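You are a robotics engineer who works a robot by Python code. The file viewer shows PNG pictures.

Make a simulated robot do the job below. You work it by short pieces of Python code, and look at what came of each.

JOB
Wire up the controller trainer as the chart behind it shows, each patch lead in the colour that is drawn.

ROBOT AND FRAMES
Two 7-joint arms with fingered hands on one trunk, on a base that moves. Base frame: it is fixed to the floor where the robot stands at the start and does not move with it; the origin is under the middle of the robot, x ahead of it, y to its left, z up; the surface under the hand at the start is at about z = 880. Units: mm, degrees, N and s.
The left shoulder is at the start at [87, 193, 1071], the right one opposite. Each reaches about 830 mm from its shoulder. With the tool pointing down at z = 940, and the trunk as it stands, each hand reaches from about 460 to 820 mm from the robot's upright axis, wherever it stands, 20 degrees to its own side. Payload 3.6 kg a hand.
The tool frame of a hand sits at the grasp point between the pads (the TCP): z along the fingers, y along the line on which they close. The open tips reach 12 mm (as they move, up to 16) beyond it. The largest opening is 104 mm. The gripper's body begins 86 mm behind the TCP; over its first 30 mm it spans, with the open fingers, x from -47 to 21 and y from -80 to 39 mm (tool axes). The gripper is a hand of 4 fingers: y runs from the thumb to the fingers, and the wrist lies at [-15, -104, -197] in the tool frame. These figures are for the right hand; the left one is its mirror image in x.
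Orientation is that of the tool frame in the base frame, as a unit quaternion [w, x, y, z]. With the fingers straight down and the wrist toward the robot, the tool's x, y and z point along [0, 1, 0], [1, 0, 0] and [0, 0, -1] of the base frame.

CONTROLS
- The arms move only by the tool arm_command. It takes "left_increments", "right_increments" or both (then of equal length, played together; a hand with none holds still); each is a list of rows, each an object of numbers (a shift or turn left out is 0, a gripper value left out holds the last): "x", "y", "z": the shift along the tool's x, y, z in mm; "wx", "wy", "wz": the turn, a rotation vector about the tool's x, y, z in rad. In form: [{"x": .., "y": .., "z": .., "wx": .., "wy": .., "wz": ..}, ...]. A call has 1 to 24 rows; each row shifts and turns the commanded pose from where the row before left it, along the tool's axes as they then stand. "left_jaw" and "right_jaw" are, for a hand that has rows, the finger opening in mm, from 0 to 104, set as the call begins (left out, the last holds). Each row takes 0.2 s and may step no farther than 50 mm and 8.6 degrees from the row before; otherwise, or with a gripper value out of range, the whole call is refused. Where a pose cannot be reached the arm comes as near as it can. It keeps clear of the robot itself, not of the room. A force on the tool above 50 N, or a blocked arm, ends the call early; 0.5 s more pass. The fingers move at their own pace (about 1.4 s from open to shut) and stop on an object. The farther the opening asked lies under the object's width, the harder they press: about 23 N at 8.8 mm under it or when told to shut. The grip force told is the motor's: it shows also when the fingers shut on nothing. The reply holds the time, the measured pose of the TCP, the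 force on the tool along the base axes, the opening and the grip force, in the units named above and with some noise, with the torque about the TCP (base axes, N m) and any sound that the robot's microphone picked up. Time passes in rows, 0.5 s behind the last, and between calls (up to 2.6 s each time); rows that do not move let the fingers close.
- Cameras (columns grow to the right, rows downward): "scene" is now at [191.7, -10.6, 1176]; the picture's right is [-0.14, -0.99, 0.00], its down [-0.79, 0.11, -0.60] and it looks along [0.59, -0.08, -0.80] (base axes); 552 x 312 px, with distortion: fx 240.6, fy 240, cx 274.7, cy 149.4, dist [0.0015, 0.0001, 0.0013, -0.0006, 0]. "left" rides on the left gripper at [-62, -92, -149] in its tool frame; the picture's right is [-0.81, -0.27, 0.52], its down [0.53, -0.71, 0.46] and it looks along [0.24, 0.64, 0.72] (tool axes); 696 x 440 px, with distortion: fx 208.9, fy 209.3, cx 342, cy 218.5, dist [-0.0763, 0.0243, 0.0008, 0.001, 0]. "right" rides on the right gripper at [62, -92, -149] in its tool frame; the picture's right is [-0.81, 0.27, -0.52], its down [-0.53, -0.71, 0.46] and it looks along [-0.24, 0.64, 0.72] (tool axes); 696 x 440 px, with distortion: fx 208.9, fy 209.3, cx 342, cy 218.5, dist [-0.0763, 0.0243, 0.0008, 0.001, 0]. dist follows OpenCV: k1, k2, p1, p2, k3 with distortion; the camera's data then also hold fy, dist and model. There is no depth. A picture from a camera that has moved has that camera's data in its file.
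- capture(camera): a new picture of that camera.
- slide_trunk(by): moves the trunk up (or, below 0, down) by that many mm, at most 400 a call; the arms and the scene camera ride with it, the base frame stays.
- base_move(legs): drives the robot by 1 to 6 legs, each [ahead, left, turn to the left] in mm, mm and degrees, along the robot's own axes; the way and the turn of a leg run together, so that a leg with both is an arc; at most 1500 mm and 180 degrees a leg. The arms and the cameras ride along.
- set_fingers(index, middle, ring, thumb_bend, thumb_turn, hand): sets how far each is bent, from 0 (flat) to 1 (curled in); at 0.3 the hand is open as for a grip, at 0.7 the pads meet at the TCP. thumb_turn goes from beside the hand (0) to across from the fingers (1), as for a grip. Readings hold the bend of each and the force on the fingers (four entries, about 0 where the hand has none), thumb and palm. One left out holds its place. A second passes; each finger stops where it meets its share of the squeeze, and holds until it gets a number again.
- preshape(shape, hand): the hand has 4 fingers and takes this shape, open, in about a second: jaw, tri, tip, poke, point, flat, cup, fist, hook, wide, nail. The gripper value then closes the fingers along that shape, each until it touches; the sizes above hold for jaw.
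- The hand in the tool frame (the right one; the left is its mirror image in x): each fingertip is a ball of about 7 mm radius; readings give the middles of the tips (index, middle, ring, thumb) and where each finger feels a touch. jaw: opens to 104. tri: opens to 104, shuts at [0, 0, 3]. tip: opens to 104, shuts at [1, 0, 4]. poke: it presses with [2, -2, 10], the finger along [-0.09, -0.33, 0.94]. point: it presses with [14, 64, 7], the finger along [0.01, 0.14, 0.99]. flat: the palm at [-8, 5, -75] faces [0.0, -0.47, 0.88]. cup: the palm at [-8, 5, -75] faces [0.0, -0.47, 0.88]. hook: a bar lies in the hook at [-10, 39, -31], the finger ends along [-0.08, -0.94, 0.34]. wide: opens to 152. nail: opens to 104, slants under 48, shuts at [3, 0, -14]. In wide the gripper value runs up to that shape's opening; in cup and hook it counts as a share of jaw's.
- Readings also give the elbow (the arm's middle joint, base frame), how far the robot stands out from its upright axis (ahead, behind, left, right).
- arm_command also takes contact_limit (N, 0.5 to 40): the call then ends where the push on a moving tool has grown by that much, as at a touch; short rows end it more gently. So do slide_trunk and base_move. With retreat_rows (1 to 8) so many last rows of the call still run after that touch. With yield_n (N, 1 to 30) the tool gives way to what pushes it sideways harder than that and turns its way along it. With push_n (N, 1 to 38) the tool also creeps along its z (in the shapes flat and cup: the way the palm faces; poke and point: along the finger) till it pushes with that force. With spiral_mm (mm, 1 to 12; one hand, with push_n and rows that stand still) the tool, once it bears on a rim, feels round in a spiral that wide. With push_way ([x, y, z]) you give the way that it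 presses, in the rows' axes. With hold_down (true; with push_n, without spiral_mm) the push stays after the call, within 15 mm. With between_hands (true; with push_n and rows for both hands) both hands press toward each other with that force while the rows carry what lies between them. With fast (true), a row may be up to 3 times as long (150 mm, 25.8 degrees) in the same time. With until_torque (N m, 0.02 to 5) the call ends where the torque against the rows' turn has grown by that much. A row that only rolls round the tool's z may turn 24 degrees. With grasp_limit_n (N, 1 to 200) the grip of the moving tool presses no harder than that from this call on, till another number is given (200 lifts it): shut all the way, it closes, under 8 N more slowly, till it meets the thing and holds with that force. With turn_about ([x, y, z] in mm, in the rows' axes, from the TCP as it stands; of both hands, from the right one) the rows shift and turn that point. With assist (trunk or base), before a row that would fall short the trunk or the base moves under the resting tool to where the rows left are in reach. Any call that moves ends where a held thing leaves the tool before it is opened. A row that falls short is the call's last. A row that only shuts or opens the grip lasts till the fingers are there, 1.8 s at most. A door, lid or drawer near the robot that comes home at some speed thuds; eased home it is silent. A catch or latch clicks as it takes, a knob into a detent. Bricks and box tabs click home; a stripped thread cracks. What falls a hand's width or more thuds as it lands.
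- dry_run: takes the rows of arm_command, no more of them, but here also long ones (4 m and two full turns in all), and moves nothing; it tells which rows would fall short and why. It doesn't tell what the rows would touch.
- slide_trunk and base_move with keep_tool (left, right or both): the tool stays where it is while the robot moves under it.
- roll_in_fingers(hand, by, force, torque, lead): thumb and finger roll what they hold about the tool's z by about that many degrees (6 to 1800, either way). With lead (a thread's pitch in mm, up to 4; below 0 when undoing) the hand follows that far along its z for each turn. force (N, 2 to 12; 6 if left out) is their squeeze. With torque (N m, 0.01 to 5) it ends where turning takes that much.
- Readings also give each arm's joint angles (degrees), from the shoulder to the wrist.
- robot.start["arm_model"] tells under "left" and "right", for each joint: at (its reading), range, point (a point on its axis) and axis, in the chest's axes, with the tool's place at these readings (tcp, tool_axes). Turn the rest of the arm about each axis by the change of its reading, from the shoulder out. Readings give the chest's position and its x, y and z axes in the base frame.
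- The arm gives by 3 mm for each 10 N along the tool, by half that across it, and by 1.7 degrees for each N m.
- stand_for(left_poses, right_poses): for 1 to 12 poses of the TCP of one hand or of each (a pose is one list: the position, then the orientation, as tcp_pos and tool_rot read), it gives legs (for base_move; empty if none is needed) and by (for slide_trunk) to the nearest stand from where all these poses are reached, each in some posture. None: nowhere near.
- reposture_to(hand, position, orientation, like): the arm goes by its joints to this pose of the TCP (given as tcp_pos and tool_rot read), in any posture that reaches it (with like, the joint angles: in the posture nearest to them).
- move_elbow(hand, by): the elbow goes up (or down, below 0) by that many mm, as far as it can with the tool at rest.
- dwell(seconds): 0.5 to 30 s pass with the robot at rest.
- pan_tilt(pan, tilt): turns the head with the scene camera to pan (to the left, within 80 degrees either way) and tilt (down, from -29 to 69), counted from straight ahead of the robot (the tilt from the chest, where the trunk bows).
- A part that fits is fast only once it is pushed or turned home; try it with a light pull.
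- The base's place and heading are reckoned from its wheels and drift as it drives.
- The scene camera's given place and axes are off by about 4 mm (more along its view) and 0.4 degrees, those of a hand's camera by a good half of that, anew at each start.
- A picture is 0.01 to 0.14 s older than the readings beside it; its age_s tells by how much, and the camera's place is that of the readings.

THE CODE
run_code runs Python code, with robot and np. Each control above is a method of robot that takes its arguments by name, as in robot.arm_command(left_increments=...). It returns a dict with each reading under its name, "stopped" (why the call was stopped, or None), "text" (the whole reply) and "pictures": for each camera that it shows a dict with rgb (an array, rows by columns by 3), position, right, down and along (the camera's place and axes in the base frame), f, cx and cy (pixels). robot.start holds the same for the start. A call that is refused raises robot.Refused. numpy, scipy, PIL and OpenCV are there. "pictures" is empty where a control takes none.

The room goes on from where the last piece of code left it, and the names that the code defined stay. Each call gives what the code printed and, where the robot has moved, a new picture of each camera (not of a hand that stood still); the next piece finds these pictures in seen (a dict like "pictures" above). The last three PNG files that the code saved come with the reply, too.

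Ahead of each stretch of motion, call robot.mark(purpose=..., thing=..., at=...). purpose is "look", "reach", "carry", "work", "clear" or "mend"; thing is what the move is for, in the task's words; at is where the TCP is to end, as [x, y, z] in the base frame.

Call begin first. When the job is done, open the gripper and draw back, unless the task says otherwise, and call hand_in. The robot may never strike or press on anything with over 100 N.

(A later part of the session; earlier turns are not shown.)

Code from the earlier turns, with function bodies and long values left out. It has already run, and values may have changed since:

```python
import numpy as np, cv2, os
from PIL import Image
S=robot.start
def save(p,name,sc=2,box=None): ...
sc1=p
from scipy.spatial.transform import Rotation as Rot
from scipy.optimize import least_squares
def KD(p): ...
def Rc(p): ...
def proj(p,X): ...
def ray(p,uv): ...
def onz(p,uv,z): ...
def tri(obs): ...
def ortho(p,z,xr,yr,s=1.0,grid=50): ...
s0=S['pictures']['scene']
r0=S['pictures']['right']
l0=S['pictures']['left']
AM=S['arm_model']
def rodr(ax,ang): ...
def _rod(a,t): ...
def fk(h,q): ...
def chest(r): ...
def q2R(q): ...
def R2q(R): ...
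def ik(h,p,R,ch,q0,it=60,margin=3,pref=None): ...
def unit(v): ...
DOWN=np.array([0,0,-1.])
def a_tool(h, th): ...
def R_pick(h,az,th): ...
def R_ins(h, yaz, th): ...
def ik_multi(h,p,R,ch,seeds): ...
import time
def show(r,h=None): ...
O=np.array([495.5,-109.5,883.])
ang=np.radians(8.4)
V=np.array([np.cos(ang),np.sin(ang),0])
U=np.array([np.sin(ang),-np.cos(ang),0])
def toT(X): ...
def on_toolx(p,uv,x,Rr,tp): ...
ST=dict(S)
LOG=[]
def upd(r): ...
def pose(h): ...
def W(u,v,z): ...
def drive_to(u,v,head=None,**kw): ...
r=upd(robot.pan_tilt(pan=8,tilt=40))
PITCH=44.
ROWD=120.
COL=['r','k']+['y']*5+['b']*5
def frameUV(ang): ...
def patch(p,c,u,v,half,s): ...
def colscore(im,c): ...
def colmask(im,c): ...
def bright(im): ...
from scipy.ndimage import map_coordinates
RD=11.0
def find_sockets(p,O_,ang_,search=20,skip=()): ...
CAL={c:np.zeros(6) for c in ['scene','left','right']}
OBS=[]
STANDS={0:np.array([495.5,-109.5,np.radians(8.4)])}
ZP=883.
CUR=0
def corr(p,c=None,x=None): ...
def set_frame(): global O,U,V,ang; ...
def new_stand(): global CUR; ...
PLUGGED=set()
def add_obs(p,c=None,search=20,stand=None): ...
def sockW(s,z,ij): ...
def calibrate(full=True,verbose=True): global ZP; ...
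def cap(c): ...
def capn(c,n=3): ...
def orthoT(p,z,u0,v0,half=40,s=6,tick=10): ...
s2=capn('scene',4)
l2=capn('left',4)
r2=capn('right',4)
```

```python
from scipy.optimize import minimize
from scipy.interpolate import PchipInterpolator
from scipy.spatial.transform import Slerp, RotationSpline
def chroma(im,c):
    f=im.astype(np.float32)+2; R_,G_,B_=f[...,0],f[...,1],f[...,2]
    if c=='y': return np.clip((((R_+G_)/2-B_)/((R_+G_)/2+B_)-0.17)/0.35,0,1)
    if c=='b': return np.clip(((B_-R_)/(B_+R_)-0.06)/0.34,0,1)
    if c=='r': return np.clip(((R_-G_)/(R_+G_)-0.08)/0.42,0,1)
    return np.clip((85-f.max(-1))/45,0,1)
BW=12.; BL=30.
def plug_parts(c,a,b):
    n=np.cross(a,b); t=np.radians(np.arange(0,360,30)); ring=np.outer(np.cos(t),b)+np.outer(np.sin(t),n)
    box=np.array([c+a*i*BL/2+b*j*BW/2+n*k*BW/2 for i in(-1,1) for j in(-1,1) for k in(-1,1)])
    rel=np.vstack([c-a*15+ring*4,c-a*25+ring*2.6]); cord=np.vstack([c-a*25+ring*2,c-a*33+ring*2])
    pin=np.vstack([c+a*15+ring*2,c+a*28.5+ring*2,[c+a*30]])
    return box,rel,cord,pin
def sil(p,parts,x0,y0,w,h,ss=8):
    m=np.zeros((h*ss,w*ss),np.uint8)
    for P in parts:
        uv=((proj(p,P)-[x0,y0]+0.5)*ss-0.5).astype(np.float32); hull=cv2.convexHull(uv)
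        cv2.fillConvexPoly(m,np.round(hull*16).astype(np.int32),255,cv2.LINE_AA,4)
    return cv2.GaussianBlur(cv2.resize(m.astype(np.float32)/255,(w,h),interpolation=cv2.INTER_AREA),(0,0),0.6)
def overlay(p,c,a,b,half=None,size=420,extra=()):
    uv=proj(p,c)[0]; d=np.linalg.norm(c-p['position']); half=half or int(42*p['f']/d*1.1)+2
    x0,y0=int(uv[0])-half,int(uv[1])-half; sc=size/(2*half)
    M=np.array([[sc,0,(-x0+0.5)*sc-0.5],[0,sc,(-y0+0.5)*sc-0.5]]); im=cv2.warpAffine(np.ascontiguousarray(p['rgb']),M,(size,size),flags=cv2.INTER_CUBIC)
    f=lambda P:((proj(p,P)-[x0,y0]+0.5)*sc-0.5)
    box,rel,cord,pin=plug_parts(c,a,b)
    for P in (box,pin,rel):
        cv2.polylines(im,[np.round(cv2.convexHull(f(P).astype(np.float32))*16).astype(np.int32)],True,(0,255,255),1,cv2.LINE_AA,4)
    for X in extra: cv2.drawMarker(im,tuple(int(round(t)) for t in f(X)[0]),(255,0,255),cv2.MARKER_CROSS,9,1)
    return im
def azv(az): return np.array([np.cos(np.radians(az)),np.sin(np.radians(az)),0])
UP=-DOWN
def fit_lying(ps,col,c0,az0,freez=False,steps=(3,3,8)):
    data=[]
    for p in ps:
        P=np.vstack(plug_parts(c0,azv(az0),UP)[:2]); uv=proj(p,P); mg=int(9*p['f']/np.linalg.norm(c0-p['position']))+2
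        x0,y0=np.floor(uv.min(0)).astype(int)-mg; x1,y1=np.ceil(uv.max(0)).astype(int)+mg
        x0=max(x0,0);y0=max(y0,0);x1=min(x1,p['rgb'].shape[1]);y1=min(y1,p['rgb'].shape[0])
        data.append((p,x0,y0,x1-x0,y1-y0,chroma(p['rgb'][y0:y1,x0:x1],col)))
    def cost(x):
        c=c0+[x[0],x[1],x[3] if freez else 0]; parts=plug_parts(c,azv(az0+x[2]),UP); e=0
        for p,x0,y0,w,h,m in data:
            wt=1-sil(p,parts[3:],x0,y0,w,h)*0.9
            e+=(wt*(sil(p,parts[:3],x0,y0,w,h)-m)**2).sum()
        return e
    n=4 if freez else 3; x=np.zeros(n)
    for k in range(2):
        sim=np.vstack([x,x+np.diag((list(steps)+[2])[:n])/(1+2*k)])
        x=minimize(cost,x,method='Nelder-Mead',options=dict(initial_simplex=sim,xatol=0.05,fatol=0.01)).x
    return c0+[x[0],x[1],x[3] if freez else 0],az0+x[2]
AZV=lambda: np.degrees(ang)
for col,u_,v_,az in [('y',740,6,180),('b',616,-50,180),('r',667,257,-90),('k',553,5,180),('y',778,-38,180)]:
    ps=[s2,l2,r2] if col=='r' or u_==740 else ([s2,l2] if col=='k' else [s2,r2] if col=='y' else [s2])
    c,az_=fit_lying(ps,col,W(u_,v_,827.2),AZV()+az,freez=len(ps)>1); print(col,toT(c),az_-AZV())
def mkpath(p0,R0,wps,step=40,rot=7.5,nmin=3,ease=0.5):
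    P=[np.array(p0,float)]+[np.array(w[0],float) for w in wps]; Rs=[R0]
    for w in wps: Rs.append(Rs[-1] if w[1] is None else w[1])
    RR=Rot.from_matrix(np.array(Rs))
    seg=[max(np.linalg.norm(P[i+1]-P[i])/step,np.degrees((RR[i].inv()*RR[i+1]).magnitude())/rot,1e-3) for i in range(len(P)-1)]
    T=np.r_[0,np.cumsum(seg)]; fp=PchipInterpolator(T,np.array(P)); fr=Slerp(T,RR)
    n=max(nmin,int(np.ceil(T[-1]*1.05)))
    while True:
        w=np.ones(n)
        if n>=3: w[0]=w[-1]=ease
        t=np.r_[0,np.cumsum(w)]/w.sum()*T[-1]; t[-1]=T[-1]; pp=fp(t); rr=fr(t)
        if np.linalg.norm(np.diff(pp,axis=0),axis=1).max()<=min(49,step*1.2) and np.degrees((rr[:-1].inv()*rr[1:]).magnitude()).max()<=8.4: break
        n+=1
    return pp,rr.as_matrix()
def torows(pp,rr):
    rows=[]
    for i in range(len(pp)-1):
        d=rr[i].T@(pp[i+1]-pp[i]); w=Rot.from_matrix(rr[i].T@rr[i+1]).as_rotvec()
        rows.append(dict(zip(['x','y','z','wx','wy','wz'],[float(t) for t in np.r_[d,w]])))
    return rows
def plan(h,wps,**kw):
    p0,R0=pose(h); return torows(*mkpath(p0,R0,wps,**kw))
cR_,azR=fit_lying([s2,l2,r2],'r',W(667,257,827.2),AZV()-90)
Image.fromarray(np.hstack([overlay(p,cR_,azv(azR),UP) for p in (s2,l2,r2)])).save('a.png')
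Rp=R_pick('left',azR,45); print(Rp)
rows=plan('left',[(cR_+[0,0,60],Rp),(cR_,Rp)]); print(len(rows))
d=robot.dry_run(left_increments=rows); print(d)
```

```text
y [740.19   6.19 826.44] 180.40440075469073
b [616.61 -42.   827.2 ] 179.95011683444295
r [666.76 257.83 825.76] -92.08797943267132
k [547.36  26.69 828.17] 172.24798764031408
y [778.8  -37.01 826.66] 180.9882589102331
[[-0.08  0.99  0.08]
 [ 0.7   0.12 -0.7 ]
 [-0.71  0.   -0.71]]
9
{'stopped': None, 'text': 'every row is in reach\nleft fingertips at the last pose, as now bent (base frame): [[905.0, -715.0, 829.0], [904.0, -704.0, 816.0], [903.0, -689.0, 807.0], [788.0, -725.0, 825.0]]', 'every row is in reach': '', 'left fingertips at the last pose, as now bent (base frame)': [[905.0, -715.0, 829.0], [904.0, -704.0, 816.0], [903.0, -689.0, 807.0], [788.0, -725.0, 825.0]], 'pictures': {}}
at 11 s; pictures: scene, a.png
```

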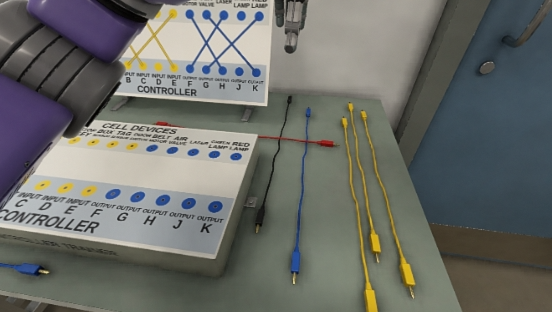

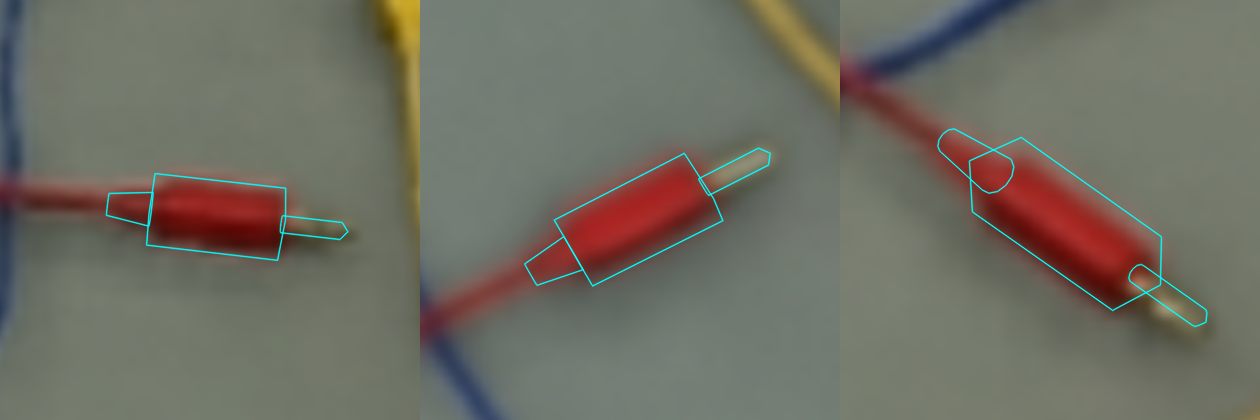

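```python
def L(X): return [round(float(t),1) for t in X]
def brief(r,h):
    p,R=pose(h)
    print('t',r.get('time'),'stop:',r['stopped'],'| T',toT(p),'F',r[h+'_ft_force'],'w',r[h+'_gripper_width'],'g',r[h+'_grasp_force'],'q',r[h+'_joint angles'],'elbowT',toT(r[h+'_elbow']))
    std=('time','left_','right_','trunk travel','robot x','stands out','chest','head pan')
    ex=[l for l in r['text'].split('\n') if not l.startswith(std)]
    if ex: print('EXTRA',ex)
def move(h,wps,jaw=None,check=True,pk={},still=0,**kw):
    rows=plan(h,wps,**pk)+[{'x':0.}]*still
    if check:
        d=robot.dry_run(**{h+'_increments':rows[:24]})
        if 'every row is in reach' not in d['text']: print('DRY:',d['text']); return None
    for k in range(0,len(rows),24):
        a={h+'_increments':rows[k:k+24]}
        if jaw is not None: a[h+'_jaw']=float(jaw)
        r=upd(robot.arm_command(**a,**kw))
        if r['stopped']: break
    brief(r,h); p,R=pose(h); Rt=[w[1] for w in wps if w[1] is not None]
    print('   err',p-wps[-1][0], 'deg %.2f'%np.degrees(Rot.from_matrix(R@Rt[-1].T).magnitude()) if Rt else '')
    return r
robot.mark(purpose="reach", thing="red patch lead", at=L(cR_))
r=upd(robot.preshape(shape='tip',hand='left'))
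r=move('left',[(cR_+[0,0,55],Rp)],jaw=30)
show(r,'left')
pl=capn('left'); ps=capn('scene'); pr=capn('right')
save(pl,'a.png',4,(240,140,460,340))
```

```text
t 14.5 stop: stopped in row 7 (left hand): the arm was blocked (forearm on something outside); the commanded pose is now the measured one | T [655.66 245.85 913.2 ] F [0.0, 0.2, 0.1] w 17.8 g 16.7 q [97.3, 20.2, -49.1, 82.6, 54.7, -62.2, 57.1] elbowT [340.19 -63.18 951.8 ]
EXTRA ["left joints allow a turn about the tool's z of: [80.0, -90.0]", 'the left forearm leant on something, up to 38 N', 'stops so far: 1', 'stopped in row 7 (left hand): the arm was blocked (forearm on something outside); the commanded pose is now the measured one']
   err [-12.68   9.55  31.  ] deg 6.09
t 14.5 stopped: stopped in row 7 (left hand): the arm was blocked (forearm on something outside); the commanded pose is now the measured one
left {'tcp_pos': [833.0, -707.5, 913.2], 'tool_rot': [0.252, 0.625, 0.706, -0.218], 'ft_force': [0.0, 0.2, 0.1], 'wrist_torque': [-0.02, 0.01, 0.03], 'gripper_width': 17.8, 'grasp_force': 16.7, 'bend': [0.72, 1.0, 1.0, 0.65, 1.0], 'finger forces': [0.0, 0.0, 0.0, 0.1, 0.0, 0.0], 'fingertips': [[-2.6, 5.5, -0.5], [8.8, -2.3, -58.2], [25.3, -5.5, -66.4], [-0.6, -6.9, -1.4]], 'joint angles': [97.3, 20.2, -49.1, 82.6, 54.7, -62.2, 57.1], 'elbow': [477.8, -445.1, 951.8]}
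EXTRA ["left joints allow a turn about the tool's z of: [80.0, -90.0]", 'the left forearm leant on something, up to 38 N', 'stops so far: 1', 'stopped in row 7 (left hand): the arm was blocked (forearm on something outside); the commanded pose is now the measured one']
at 15 s; pictures: scene, left, a.png
```

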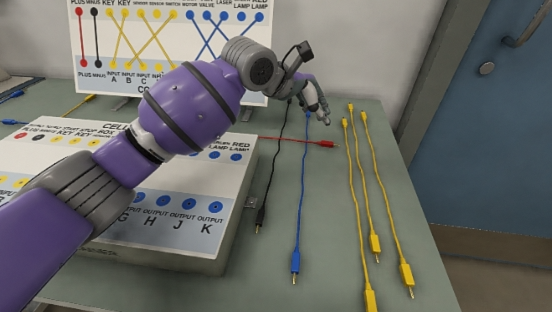

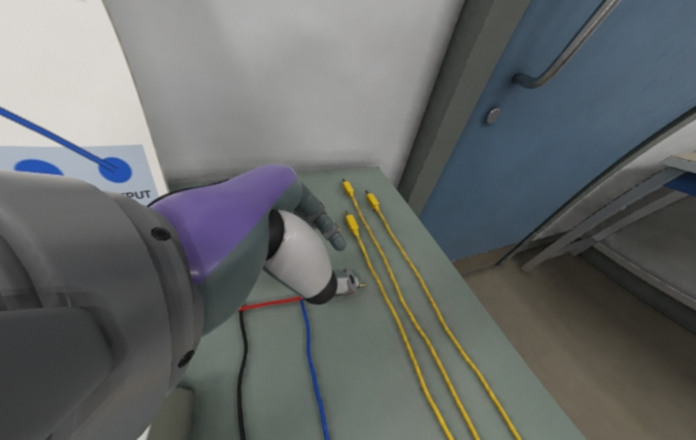

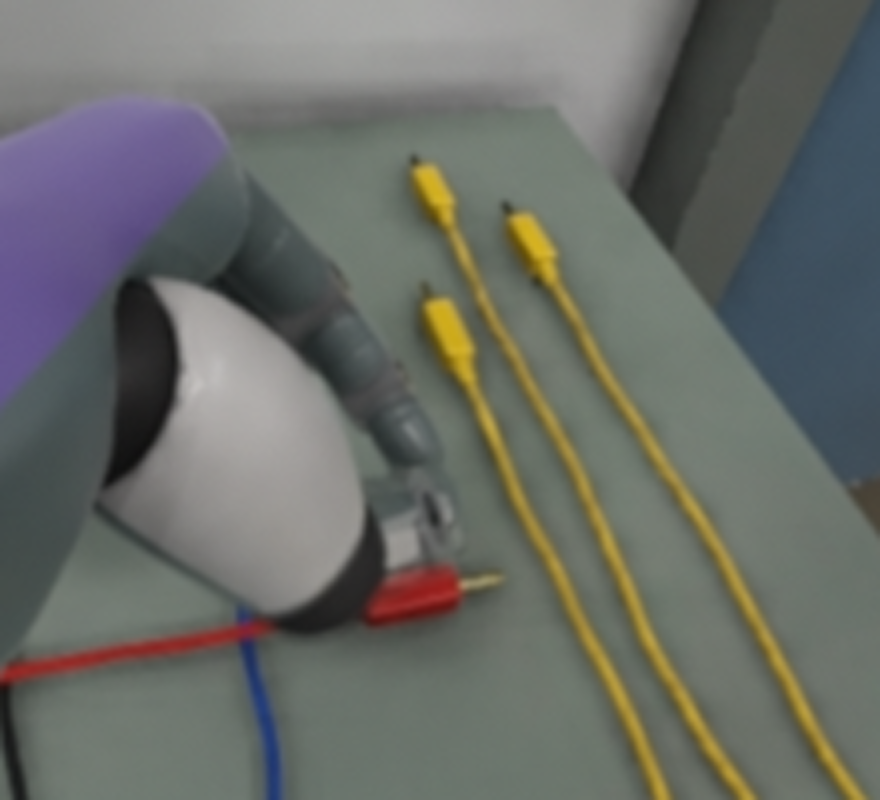

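```python
def nullsweep(h,p,R,q0,ch=None,n=60,stepdeg=3):
    ch=ch or chest(ST); q,e,a,pts=ik(h,p,R,ch,q0,it=100,margin=1)
    if e>1 or a>0.5: return []
    out=[(q,pts)]; rg=np.array(AM[h]['range'])
    for sg in (1,-1):
        qq=q.copy(); prev=None; lst=[]
        for k in range(n):
            P,RR,pt,axs=fk(h,qq); J=np.vstack([np.cross(axs,P-pt).T/300,axs.T]); nv=np.linalg.svd(J)[2][-1]
            if prev is None: nv=nv*sg
            elif nv@prev<0: nv=-nv
            prev=nv; q2=qq+nv*stepdeg*2
            if (q2<rg[:,0]+1).any() or (q2>rg[:,1]-1).any(): break
            qq,e,a,pts2=ik(h,p,R,ch,q2,margin=1)
            if e>1 or a>0.5: break
            lst.append((qq,pts2))
        out=out+lst if sg==1 else lst[::-1]+out
    return out
for q,pts in nullsweep('left',cR_,Rp,ST['left_joint angles'])[::3]:
    print(np.round(q),'elbow',toT(pts[3]).round(),'fore',toT(pts[4]).round(),'wrist',toT(pts[5]).round())
print(LOG[-2]['left_fingertips'],LOG[-2]['left_bend'],LOG[-2]['left_gripper_width'])
save(ps,'a.png',5,(200,20,360,160))
```

```text
[ 76. -20.  11.  74.  18. -75.  11.] elbow [ 528. -118.  871.] fore [531. -22. 882.] wrist [513. 158. 956.]
[ 75. -12.   0.  74.  26. -72.  19.] elbow [ 494. -115.  861.] fore [504. -19. 874.] wrist [513. 158. 956.]
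[ 76.  -4. -11.  74.  34. -67.  27.] elbow [ 457. -109.  860.] fore [475. -15. 873.] wrist [513. 158. 956.]
[ 78.   3. -22.  74.  41. -62.  34.] elbow [ 421. -101.  867.] fore [448.  -9. 878.] wrist [513. 158. 956.]
[ 82.  10. -34.  74.  48. -56.  41.] elbow [389. -92. 881.] fore [422.  -2. 890.] wrist [513. 158. 956.]
[ 87.  16. -45.  74.  55. -50.  47.] elbow [362. -83. 903.] fore [401.   5. 906.] wrist [513. 158. 956.]
[ 93.  21. -58.  74.  61. -43.  53.] elbow [342. -73. 929.] fore [385.  13. 927.] wrist [513. 158. 956.]
[100.  24. -70.  74.  66. -36.  58.] elbow [328. -64. 958.] fore [375.  20. 949.] wrist [513. 158. 956.]
[107.  25. -83.  74.  72. -29.  63.] elbow [321. -56. 989.] fore [369.  27. 973.] wrist [513. 158. 956.]
[114.  25. -96.  74.  77. -22.  68.] elbow [ 321.  -48. 1020.] fore [369.  32. 998.] wrist [513. 158. 956.]
[ 122.   24. -109.   74.   82.  -15.   72.] elbow [ 327.  -42. 1052.] fore [ 374.   37. 1022.] wrist [513. 158. 956.]
[ 129.   21. -122.   74.   89.   -7.   75.] elbow [ 340.  -37. 1082.] fore [ 384.   41. 1046.] wrist [513. 158. 956.]
[ 133.   18. -130.   74.  100.   -2.   71.] elbow [ 354.  -35. 1102.] fore [ 395.   43. 1061.] wrist [513. 158. 956.]
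[ 134.   17. -132.   74.  113.   -1.   59.] elbow [ 356.  -34. 1105.] fore [ 397.   43. 1064.] wrist [513. 158. 956.]
[ 134.   17. -132.   74.  126.   -1.   46.] elbow [ 357.  -34. 1106.] fore [ 397.   43. 1065.] wrist [513. 158. 956.]
[ 134.   17. -133.   74.  139.   -1.   34.] elbow [ 358.  -34. 1107.] fore [ 398.   43. 1065.] wrist [513. 158. 956.]
[ 134.   17. -133.   74.  152.   -0.   21.] elbow [ 358.  -34. 1107.] fore [ 398.   43. 1066.] wrist [513. 158. 956.]
[[0.6, 58.6, 3.2], [8.6, -3.7, -43.5], [25.0, -6.9, -52.2], [0.3, -59.0, 1.4]] [0.31, 0.9, 0.93, 0.3, 0.97] 103.5
at 15 s; pictures: a.png
```

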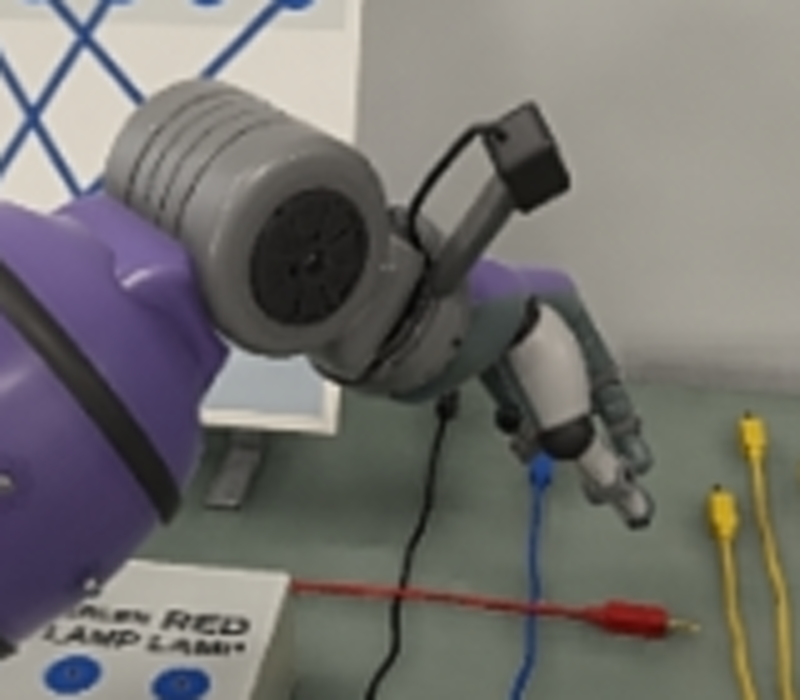

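```python
robot.mark(purpose="mend", thing="left forearm off the trainer", at=L(pose('left')[0]))
r=upd(robot.move_elbow(hand='left',by=140)); brief(r,'left'); print(r['left_fingertips'],r['left_bend'])
if toT(r['left_elbow'])[2]>1050:
    robot.mark(purpose="reach", thing="red patch lead", at=L(cR_))
    r=move('left',[(cR_+[0,0,25],Rp)],jaw=30,pk=dict(step=25))
    show(r,'left')
pl=capn('left'); ps=capn('scene'); pr=capn('right')
save(pl,'a.png',5,(270,190,430,340))
```

```text
t 16.6 stop: None | T [655.99 246.   913.2 ] F [0.9, -0.1, 1.1] w 30.8 g 0.1 q [129.8, 28.2, -101.4, 82.6, 79.1, -31.7, 74.7] elbowT [ 308.88  -52.57 1094.6 ]
EXTRA ['stops so far: 1']
[[0.6, 22.0, 3.9], [8.5, -4.4, -46.5], [24.9, -6.6, -55.9], [0.1, -22.8, 2.7]] [0.58, 0.93, 0.95, 0.58, 1.0]
t 17.9 stop: None | T [668.89 258.21 852.8 ] F [-0.4, -0.3, -0.7] w 30.8 g 0.1 q [120.2, 25.4, -100.9, 75.2, 79.9, -21.7, 70.0] elbowT [ 318.4   -47.52 1048.2 ]
EXTRA ["left joints allow a turn about the tool's z of: [0.0, -80.0]", 'stops so far: 1']
   err [ 1.62 -1.55  0.6 ] deg 0.53
t 17.9 stopped: None
left {'tcp_pos': [847.3, -718.6, 852.8], 'tool_rot': [0.285, 0.615, 0.691, -0.25], 'ft_force': [-0.4, -0.3, -0.7], 'wrist_torque': [0.0, 0.02, 0.01], 'gripper_width': 30.8, 'grasp_force': 0.1, 'bend': [0.58, 0.93, 0.95, 0.58, 1.0], 'finger forces': [0.1, 0.0, 0.0, 0.0, 0.0, 0.1], 'fingertips': [[0.6, 22.0, 3.9], [8.5, -4.4, -46.5], [24.9, -6.6, -55.9], [0.1, -22.8, 2.7]], 'joint angles': [120.2, 25.4, -100.9, 75.2, 79.9, -21.7, 70.0], 'elbow': [489.8, -421.1, 1048.2]}
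EXTRA ["left joints allow a turn about the tool's z of: [0.0, -80.0]", 'stops so far: 1']
at 18 s; pictures: scene, left, a.png
```

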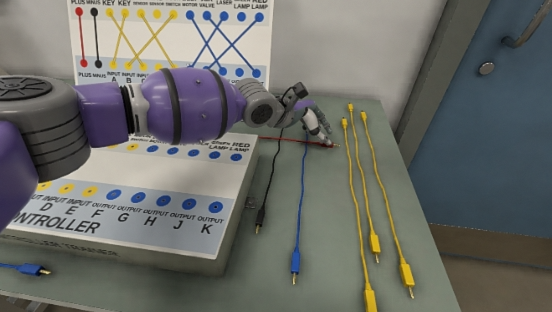

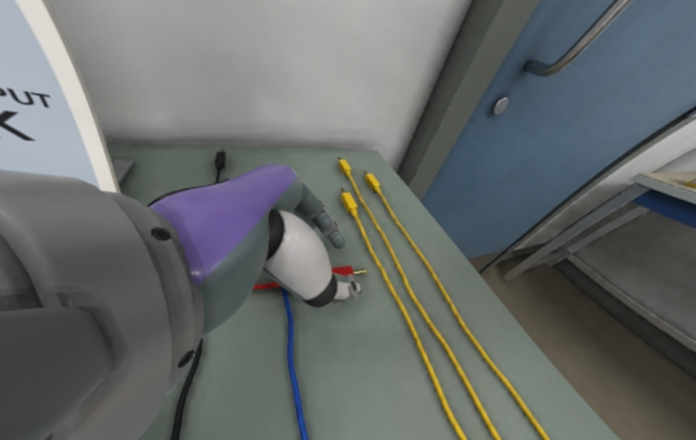

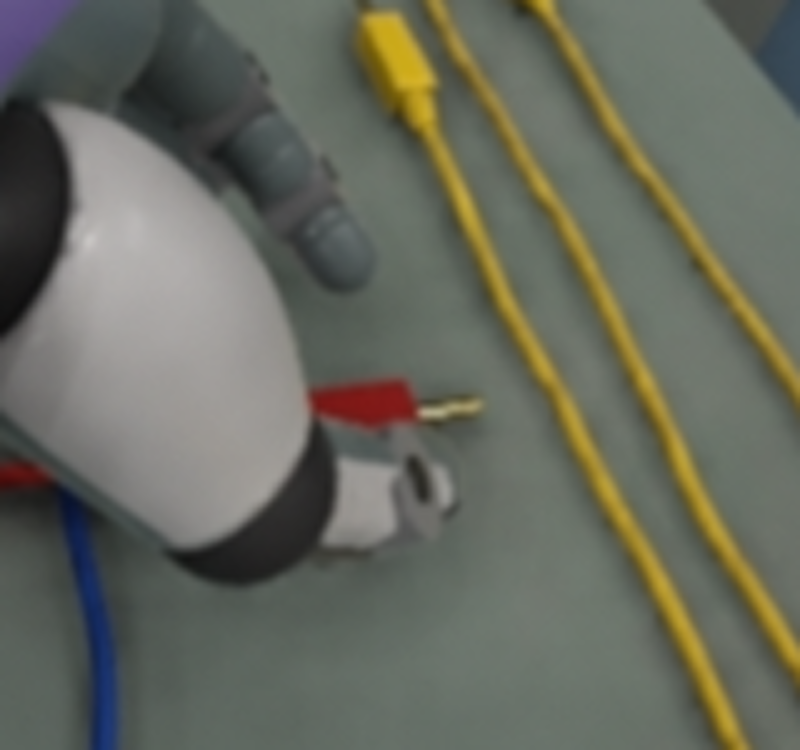

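```python
ZT=820.8
G=np.array([0.3,0,3.5])
def grasp_tcp(c,az,R,back=2.0,zc=None):
    g=c-back*azv(az); g[2]=(c[2]+1.2) if zc is None else zc
    return g-R@G
cR_[2]=826.8
tg=grasp_tcp(cR_,azR,Rp)
im0=overlay(pl,cR_,azv(azR),UP)
r=move('left',[(tg+[0,0,-2.5],Rp)],pk=dict(step=6),contact_limit=2.5)
show(r,'left')
pl=capn('left'); ps=capn('scene'); pr=capn('right')
p,R=pose('left'); tips=[p+R@np.array(t) for t in ST['left_fingertips']]; print([toT(t) for t in tips])
Image.fromarray(np.vstack([np.hstack([im0,overlay(pl,cR_,azv(azR),UP,extra=[tips[0],tips[3]])]),np.hstack([overlay(q,cR_,azv(azR),UP,extra=[tips[0],tips[3]]) for q in (ps,pr)])])).save('a.png')
```

```text
t 19.6 stop: stopped in row 5 (left hand): the force on the tool changed by as much as was asked; the commanded pose now lies on the row's line, as far along as the tool got | T [661.83 256.51 831.7 ] F [0.2, 0.5, 0.9] w 31.2 g 0.0 q [118.3, 25.9, -102.1, 74.4, 81.4, -19.0, 68.0] elbowT [ 317.4   -48.07 1038.1 ]
EXTRA ["left joints allow a turn about the tool's z of: [0.0, -80.0]", 'stops so far: 1', "stopped in row 5 (left hand): the force on the tool changed by as much as was asked; the commanded pose now lies on the row's line, as far along as the tool got"]
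   err [-0.66  0.92  3.51] deg 0.18
t 19.6 stopped: stopped in row 5 (left hand): the force on the tool changed by as much as was asked; the commanded pose now lies on the row's line, as far along as the tool got
left {'tcp_pos': [844.5, -711.9, 831.7], 'tool_rot': [0.287, 0.612, 0.691, -0.255], 'ft_force': [0.2, 0.5, 0.9], 'wrist_torque': [-0.01, 0.02, 0.0], 'gripper_width': 31.2, 'grasp_force': 0.0, 'bend': [0.58, 0.93, 0.95, 0.58, 1.0], 'finger forces': [0.2, 0.1, 0.0, 0.0, 0.6, 0.0], 'fingertips': [[0.6, 22.0, 3.9], [8.5, -4.4, -46.5], [24.9, -6.6, -55.9], [0.1, -22.8, 2.7]], 'joint angles': [118.3, 25.9, -102.1, 74.4, 81.4, -19.0, 68.0], 'elbow': [489.1, -420.2, 1038.1]}
EXTRA ["left joints allow a turn about the tool's z of: [0.0, -80.0]", 'stops so far: 1', "stopped in row 5 (left hand): the force on the tool changed by as much as was asked; the commanded pose now lies on the row's line, as far along as the tool got"]
[array([665.03, 278.4 , 828.5 ]), array([622.72, 253.65, 858.46]), array([604.42, 252.16, 853.46]), array([662.79, 233.65, 829.75])]
at 20 s; pictures: scene, left, a.png
```

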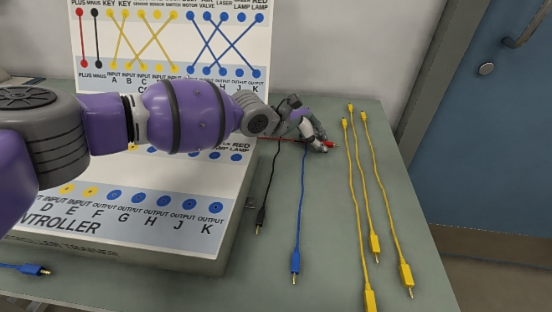

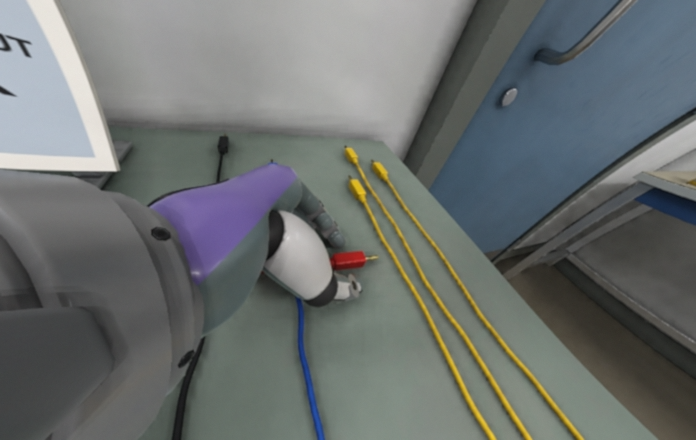

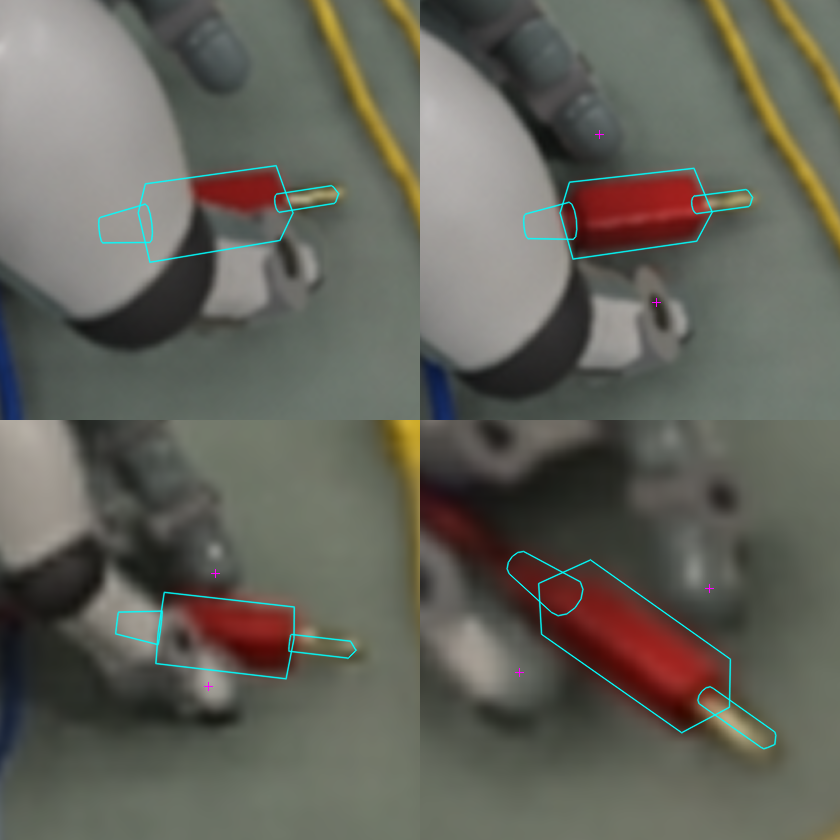

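```python
robot.mark(purpose="work", thing="red plug: pinch", at=L(pose('left')[0]))
r=upd(robot.arm_command(left_increments=[{'x':0.}],left_jaw=0)); show(r,'left')
pl=capn('left'); ps=capn('scene'); pr=capn('right')
p,R=pose('left'); tips=[p+R@np.array(t) for t in ST['left_fingertips']]; print([toT(t) for t in tips])
Image.fromarray(np.hstack([overlay(q,cR_,azv(azR),UP,extra=[tips[0],tips[3]]) for q in (pl,ps,pr)])).save('a.png')
```

```text
t 20.3 stopped: None
left {'tcp_pos': [844.5, -712.0, 831.8], 'tool_rot': [0.287, 0.612, 0.691, -0.256], 'ft_force': [-1.1, -0.1, 2.3], 'wrist_torque': [0.02, 0.01, -0.03], 'gripper_width': 18.9, 'grasp_force': 0.1, 'bend': [0.62, 0.93, 0.95, 0.63, 1.0], 'finger forces': [0.0, 0.0, 0.1, 0.0, 1.1, 0.1], 'fingertips': [[0.2, 15.8, 4.3], [8.7, -3.9, -47.7], [24.9, -6.6, -55.9], [-1.3, -17.6, 2.7]], 'joint angles': [118.3, 25.9, -102.2, 74.4, 81.4, -19.0, 68.0], 'elbow': [489.1, -420.2, 1038.1]}
EXTRA ["left joints allow a turn about the tool's z of: [0.0, -80.0]", 'stops so far: 1']
[array([665.46, 272.16, 828.59]), array([621.82, 254.24, 859.22]), array([604.49, 252.21, 853.5 ]), array([664.07, 238.79, 830.87])]
at 21 s; pictures: scene, left, a.png
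```

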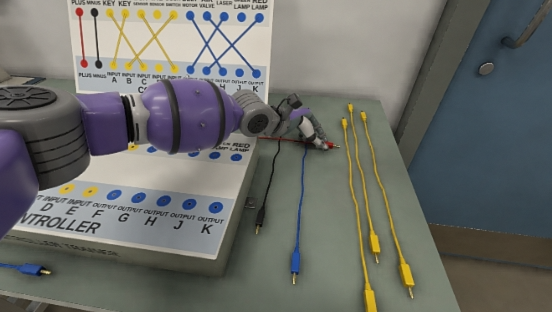

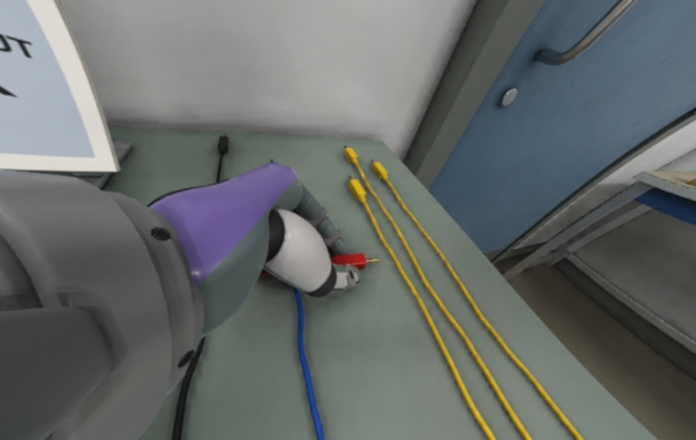

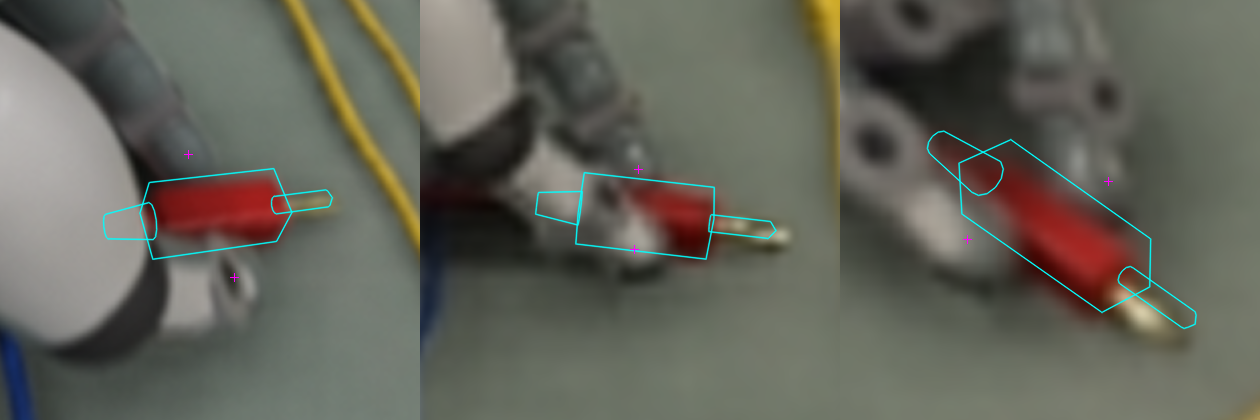

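```python
robot.mark(purpose="carry", thing="red patch lead", at=L(pose('left')[0]+[0,0,60]))
r=upd(robot.dwell(seconds=0.5)); show(r,'left')
if r['left_grasp_force']>8 and r['left_gripper_width']>6:
    p,R=pose('left'); r=move('left',[(p+[0,0,60],R)],pk=dict(step=20)); show(r,'left')
pl=capn('left'); ps=capn('scene'); pr=capn('right')
p,R=pose('left'); tips=[p+R@np.array(t) for t in ST['left_fingertips']]
a_=R@a_tool('left',45); c_=p+R@G+2*a_-[0,0,2]
Image.fromarray(np.hstack([overlay(q,c_,a_,R[:,1],extra=[tips[0],tips[3]]) for q in (pl,ps,pr)])).save('a.png')
```

```text
t 21.1 stopped: None
left {'tcp_pos': [844.6, -711.9, 831.6], 'tool_rot': [0.287, 0.612, 0.691, -0.256], 'ft_force': [-0.6, -0.9, 0.0], 'wrist_torque': [0.03, 0.01, 0.01], 'gripper_width': 7.8, 'grasp_force': 10.8, 'bend': [0.68, 0.95, 0.97, 0.67, 1.0], 'finger forces': [13.7, 0.1, 0.1, 0.0, 14.5, 0.1], 'fingertips': [[-4.5, 10.0, 4.2], [9.0, -2.6, -50.2], [24.4, -7.3, -57.6], [0.6, -10.8, 2.9]], 'joint angles': [118.3, 25.9, -102.2, 74.4, 81.3, -19.0, 68.0], 'elbow': [489.1, -420.2, 1038.1]}
EXTRA ['stops so far: 1']
t 22.4 stop: None | T [662.79 258.08 892.2 ] F [0.1, 0.1, -0.1] w 7.8 g 10.4 q [123.4, 27.4, -98.7, 77.5, 84.1, -25.7, 67.9] elbowT [ 312.28  -48.46 1065.5 ]
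EXTRA ["left joints allow a turn about the tool's z of: [10.0, -80.0]", 'stops so far: 1']
   err [ 1.6 -0.7  0.6] deg 0.11
t 22.4 stopped: None
left {'tcp_pos': [846.2, -712.6, 892.2], 'tool_rot': [0.287, 0.612, 0.691, -0.255], 'ft_force': [0.1, 0.1, -0.1], 'wrist_torque': [-0.01, 0.04, -0.02], 'gripper_width': 7.8, 'grasp_force': 10.4, 'bend': [0.67, 1.0, 1.0, 0.67, 1.0], 'finger forces': [9.6, 0.0, 0.0, 0.0, 9.6, 0.0], 'fingertips': [[-0.6, 9.7, 4.6], [8.5, -1.9, -57.9], [24.4, -5.6, -65.1], [-1.2, -10.9, 2.8]], 'joint angles': [123.4, 27.4, -98.7, 77.5, 84.1, -25.7, 67.9], 'elbow': [487.9, -415.2, 1065.5]}
EXTRA ["left joints allow a turn about the tool's z of: [10.0, -80.0]", 'stops so far: 1']
at 23 s; pictures: scene, left, a.png
```

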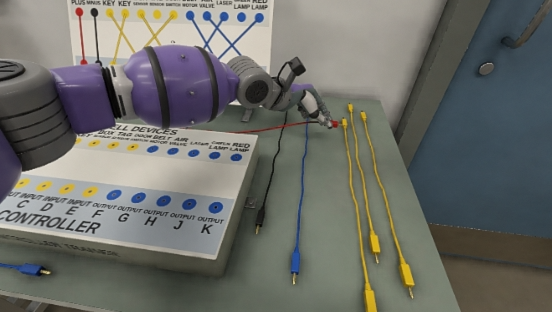

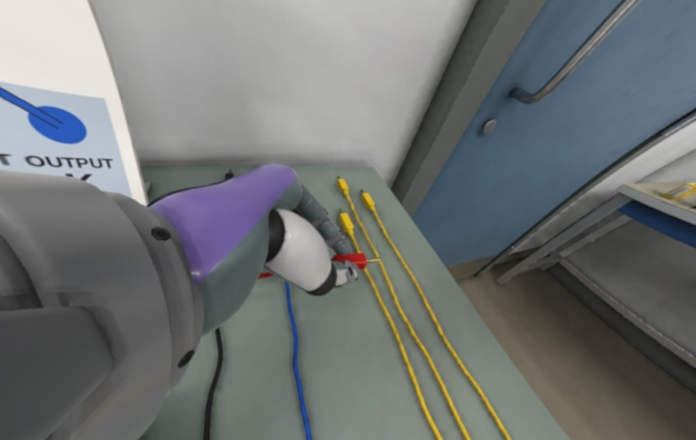

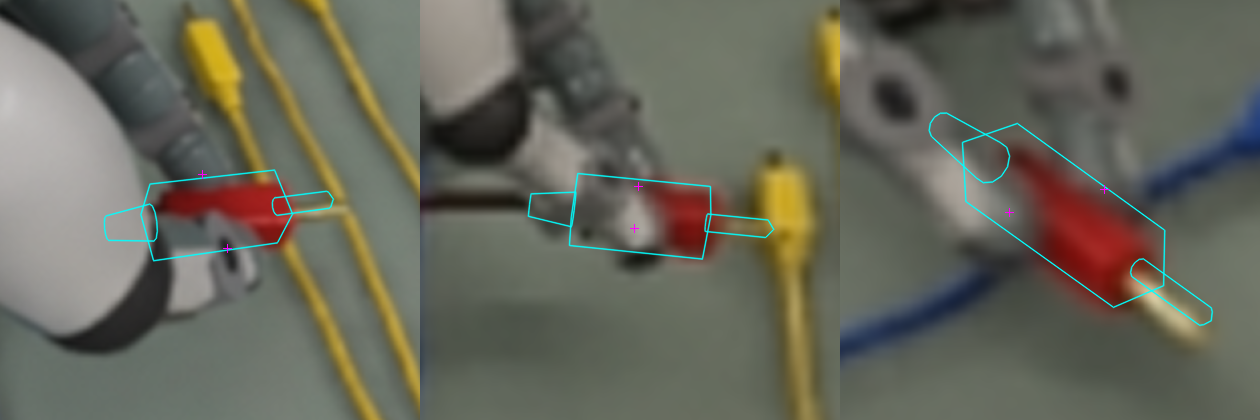

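```python
def simpath(h,wps,**pk):
    p0,R0=pose(h); pp,rr=mkpath(p0,R0,wps,**pk); q=np.array(ST[h+'_joint angles']); ch=chest(ST); out=[]
    for p,R in zip(pp,rr):
        q,e,a,pts=ik(h,p,R,ch,q); out.append((q,e,a,pts))
    return out
def prsim(o,every=3):
    for q,e,a,pts in o[::-1][::every][::-1]: print(np.round(q),'e %.1f %.1f'%(e,a),'elbow',toT(pts[3]).round(),'wrist',toT(pts[5]).round())
def rotw(ax,deg): return rodr(ax,np.radians(deg))
p,R=pose('left')
Rhi=rotw(UP,25)@R@rotw([0,1,0],-25)
print('pin dir',toT(O+Rhi@a_tool('left',45))-[0,0,ZP])
wl=[(W(665,250,1100),R),(W(640,160,1380),Rhi)]
prsim(simpath('left',wl))
Ri=R_ins('right',AZV()+90,45)
wr=[(W(720,40,1000),Ri)]
prsim(simpath('right',wr))
for q,pts in nullsweep('right',W(620,130,960),Ri,simpath('right',wr)[-1][0])[::3]:
    print(np.round(q),'elbow',toT(pts[3]).round(),'wrist',toT(pts[5]).round())
print(robot.dry_run(left_increments=plan('left',wl))['text']); print(robot.dry_run(right_increments=plan('right',wr))['text'])
```

```text
pin dir [0.83 0.35 0.43]
[129.  28. -96.  78.  88. -31.  67.] e 0.0 0.0 elbow [ 309.  -49. 1094.] wrist [ 510.  159. 1080.]
[139.  26. -91.  75.  97. -43.  64.] e 0.0 0.0 elbow [ 316.  -55. 1146.] wrist [ 511.  153. 1195.]
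[149.  27. -89.  76.  97. -47.  77.] e 0.0 0.0 elbow [ 311.  -74. 1194.] wrist [ 507.  118. 1287.]
[160.  30. -89.  81.  92. -49.  99.] e 0.0 0.0 elbow [ 299. -109. 1242.] wrist [ 504.   53. 1367.]
[167.  30. -82.  82.  85. -58. 115.] e 0.0 0.0 elbow [ 299. -132. 1270.] wrist [ 505.  -10. 1433.]
[ 37.  92.  36. 120.  93. -85.  21.] e 0.0 0.0 elbow [1127. -308. 1103.] wrist [ 999. -102. 1262.]
[ 34.  94.  34. 131.  91. -71.  12.] e 0.0 0.0 elbow [1126. -306. 1110.] wrist [ 948. -111. 1230.]
[ 27. 101.  33. 138.  88. -53.   3.] e 0.0 0.0 elbow [1119. -297. 1144.] wrist [ 903. -112. 1198.]
[ 17. 113.  34. 141.  82. -35.  -5.] e 2.0 0.3 elbow [1097. -267. 1196.] wrist [ 861. -101. 1172.]
[  7. 123.  38. 141.  72. -24.  -8.] e 0.0 0.0 elbow [1067. -227. 1228.] wrist [ 825.  -89. 1150.]
[-62. 139. 105. 121.  58. -56. -19.] elbow [ 997.  -78. 1052.] wrist [ 725.    1. 1110.]
[-52. 138.  93. 121.  59. -49. -13.] elbow [1001.  -81. 1091.] wrist [ 725.    1. 1110.]
[-42. 138.  81. 121.  59. -42.  -7.] elbow [1000.  -85. 1129.] wrist [ 725.    1. 1110.]
[-32. 140.  70. 121.  57. -35.  -0.] elbow [ 993.  -92. 1166.] wrist [ 725.    1. 1110.]
[-24. 143.  60. 121.  54. -28.   8.] elbow [ 980.  -99. 1202.] wrist [ 725.    1. 1110.]
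every row is in reach
left fingertips at the last pose, as now bent (base frame): [[755.0, -702.0, 1379.0], [712.0, -656.0, 1392.0], [703.0, -647.0, 1378.0], [736.0, -712.0, 1380.0]]
every row is in reach
right fingertips at the last pose, as now bent (base frame): [[634.0, -746.0, 999.0], [615.0, -811.0, 1040.0], [622.0, -813.0, 1057.0], [652.0, -862.0, 999.0]]
at 23 s; pictures: scene
```

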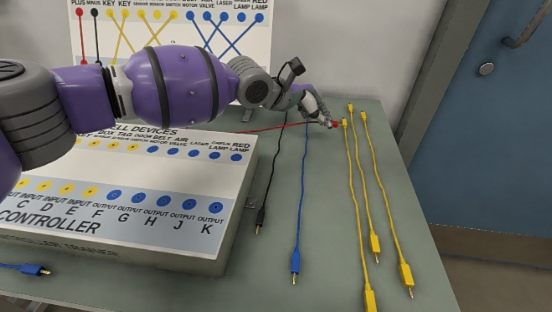

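```python
def plan_n(h,wps,n,**kw):
    return plan(h,wps,nmin=n,**kw)
def move2(wl,wr,jl=None,jr=None,pkl={},pkr={},still=0,**kw):
    n=max(len(plan('left',wl,**pkl)),len(plan('right',wr,**pkr)))
    while True:
        a=plan('left',wl,nmin=n,**pkl); b=plan('right',wr,nmin=n,**pkr)
        if len(a)==len(b): break
        n=max(len(a),len(b))
    a+=[{'x':0.}]*still; b+=[{'x':0.}]*still
    d=robot.dry_run(left_increments=a[:24],right_increments=b[:24])
    if 'every row is in reach' not in d['text']: print('DRY:',d['text']); return None
    for k in range(0,len(a),24):
        arg=dict(left_increments=a[k:k+24],right_increments=b[k:k+24])
        if jl is not None: arg['left_jaw']=float(jl)
        if jr is not None: arg['right_jaw']=float(jr)
        r=upd(robot.arm_command(**arg,**kw))
        if r['stopped']: break
    for h,w in (('left',wl),('right',wr)):
        brief(r,h); print('   err',pose(h)[0]-w[-1][0])
    return r
robot.mark(purpose="carry", thing="red patch lead", at=L(W(640,160,1370)))
wl=[(W(665,240,1080),R),(W(640,160,1245),rotw(UP,20)@R@rotw([0,1,0],-18)),(W(640,160,1370),Rhi)]
r=move2(wl,[(W(700,70,990),Ri)],jr=40,pkl=dict(step=25))
seq=[cap('right') for k in range(4)]
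ps=cap('scene')
Image.fromarray(np.hstack([q['rgb'][100:330,200:450] for q in seq])).save('a.png')
```

```text
t 27.3 stop: None | T [ 637.16  157.88 1368.8 ] F [-0.5, -0.2, 0.8] w 9.6 g 9.7 q [154.3, 28.4, -63.8, 85.0, 73.6, -69.0, 113.6] elbowT [ 302.54  -94.5  1225.8 ]
EXTRA ["left joints allow a turn about the tool's z of: [60.0, -70.0]", "right joints allow a turn about the tool's z of: [20.0, 0.0]", 'stops so far: 1']
   err [-2.55  2.47 -1.2 ]
t 27.3 stop: None | T [696.73  70.41 990.6 ] F [0.5, 0.5, 0.6] w 39.1 g 0.2 q [-0.2, 130.7, 41.9, 135.1, 63.4, -21.2, 1.3] elbowT [1041.24 -187.56 1241.5 ]
EXTRA ["left joints allow a turn about the tool's z of: [60.0, -70.0]", "right joints allow a turn about the tool's z of: [20.0, 0.0]", 'stops so far: 1']
   err [-0.12  3.3   0.6 ]
at 28 s; pictures: scene, right, left, a.png
```

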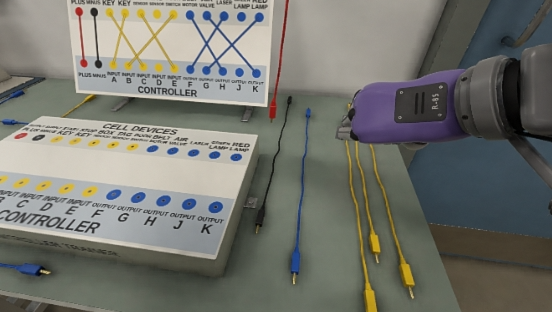

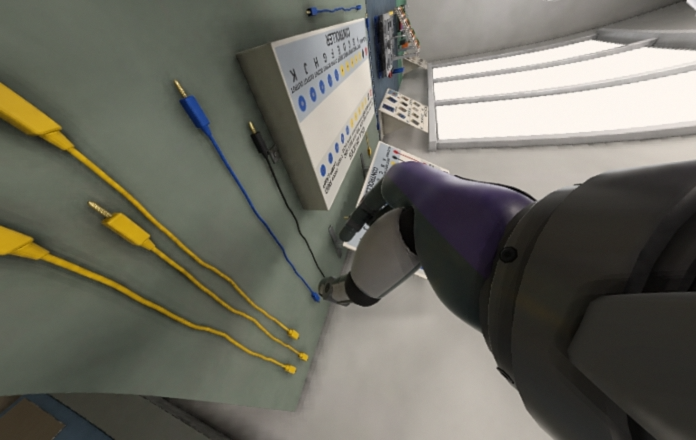

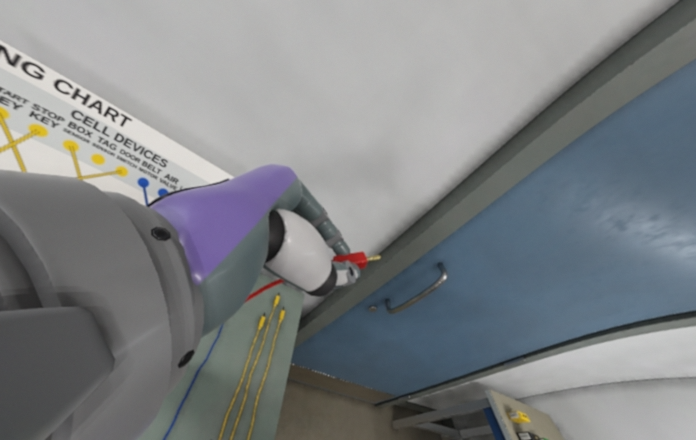

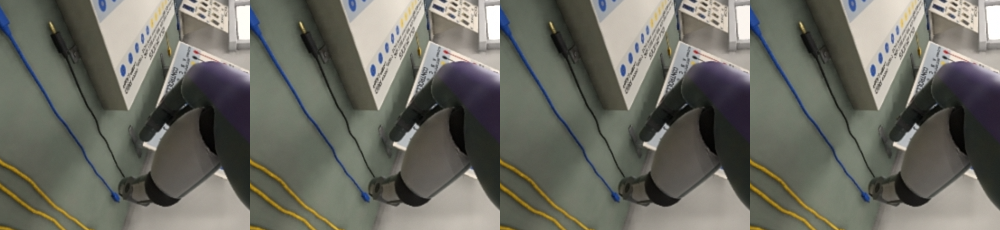

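```python
ims=[]
for k in range(8):
    c=robot.capture(camera='scene'); q=c['pictures']['scene']
    m=chroma(q['rgb'][95:125,255:295],'r'); yy,xx=np.mgrid[95:125,255:295]
    print(c['taken'],(m*xx).sum()/m.sum(),(m*yy).sum()/m.sum())
    ims.append(cv2.resize(q['rgb'][60:135,255:295],None,fx=4,fy=4,interpolation=cv2.INTER_CUBIC))
Image.fromarray(np.hstack(ims)).save('a.png')
```

```text
286.0805651242873 112.29176804136387
 286.26517698417587 112.37172492432272
 286.5702753210282 112.3486298427954
 286.7937884227267 112.37962665544762
 286.9412360958756 112.50501915667127
 287.0858306206701 112.63067016601035
 287.5185715575627 112.4107970944554
 287.63333144075233 112.46401510981443
at 32 s; pictures: a.png
```

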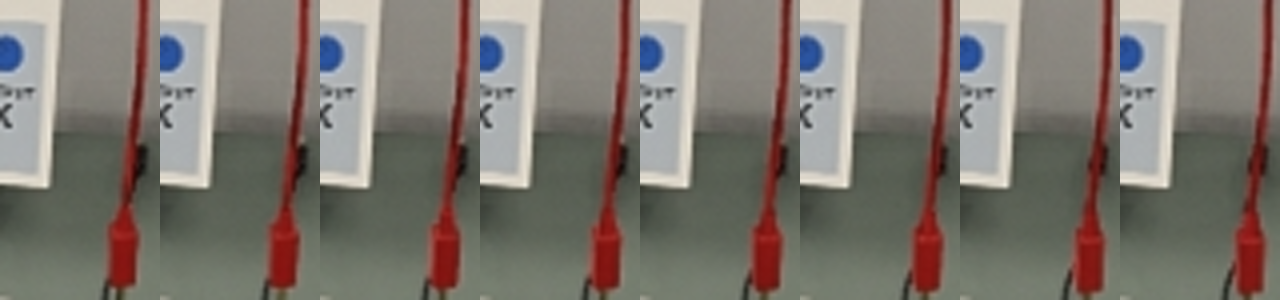

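```python
tr=[]; t0=time.time()
for k in range(150):
    c=robot.capture(camera='scene'); q=c['pictures']['scene']
    m=chroma(q['rgb'][90:135,262:310],'r'); m=cv2.erode(m,np.ones((5,4),np.uint8)); yy,xx=np.mgrid[90:135,262:310]
    tr.append(((m*xx).sum()/m.sum(),(m*yy).sum()/m.sum()))
print(c['text'],time.time()-t0); tr=np.array(tr); print(tr[::3].T.round(1))
```

```text
taken 79.48140096664429
[[287.8 287.8 287.8 287.8 287.8 287.8 287.8 287.8 287.8 287.8 287.8 287.8 287.8 287.8 287.8 287.8 287.8 287.8 287.8 287.8 287.8 287.8 287.8 287.8 287.8 287.8
  287.9 287.8 287.8 287.8 287.8 287.8 287.8 287.8 287.8 287.8 287.8 287.8 287.8 287.8 287.8 287.8 287.8 287.8 287.8 287.8 287.8 287.8 287.8 287.8]
 [122.2 122.2 122.2 122.2 122.2 122.2 122.1 122.1 122.2 122.1 122.2 122.2 122.2 122.2 122.2 122.2 122.2 122.1 122.2 122.2 122.2 122.2 122.2 122.2 122.2 122.2
  122.1 122.2 122.2 122.2 122.1 122.2 122.1 122.2 122.2 122.2 122.2 122.1 122.2 122.2 122.3 122.2 122.2 122.2 122.1 122.2 122.2 122.2 122.2 122.2]]
at 32 s; pictures: none, as the robot has not moved
```

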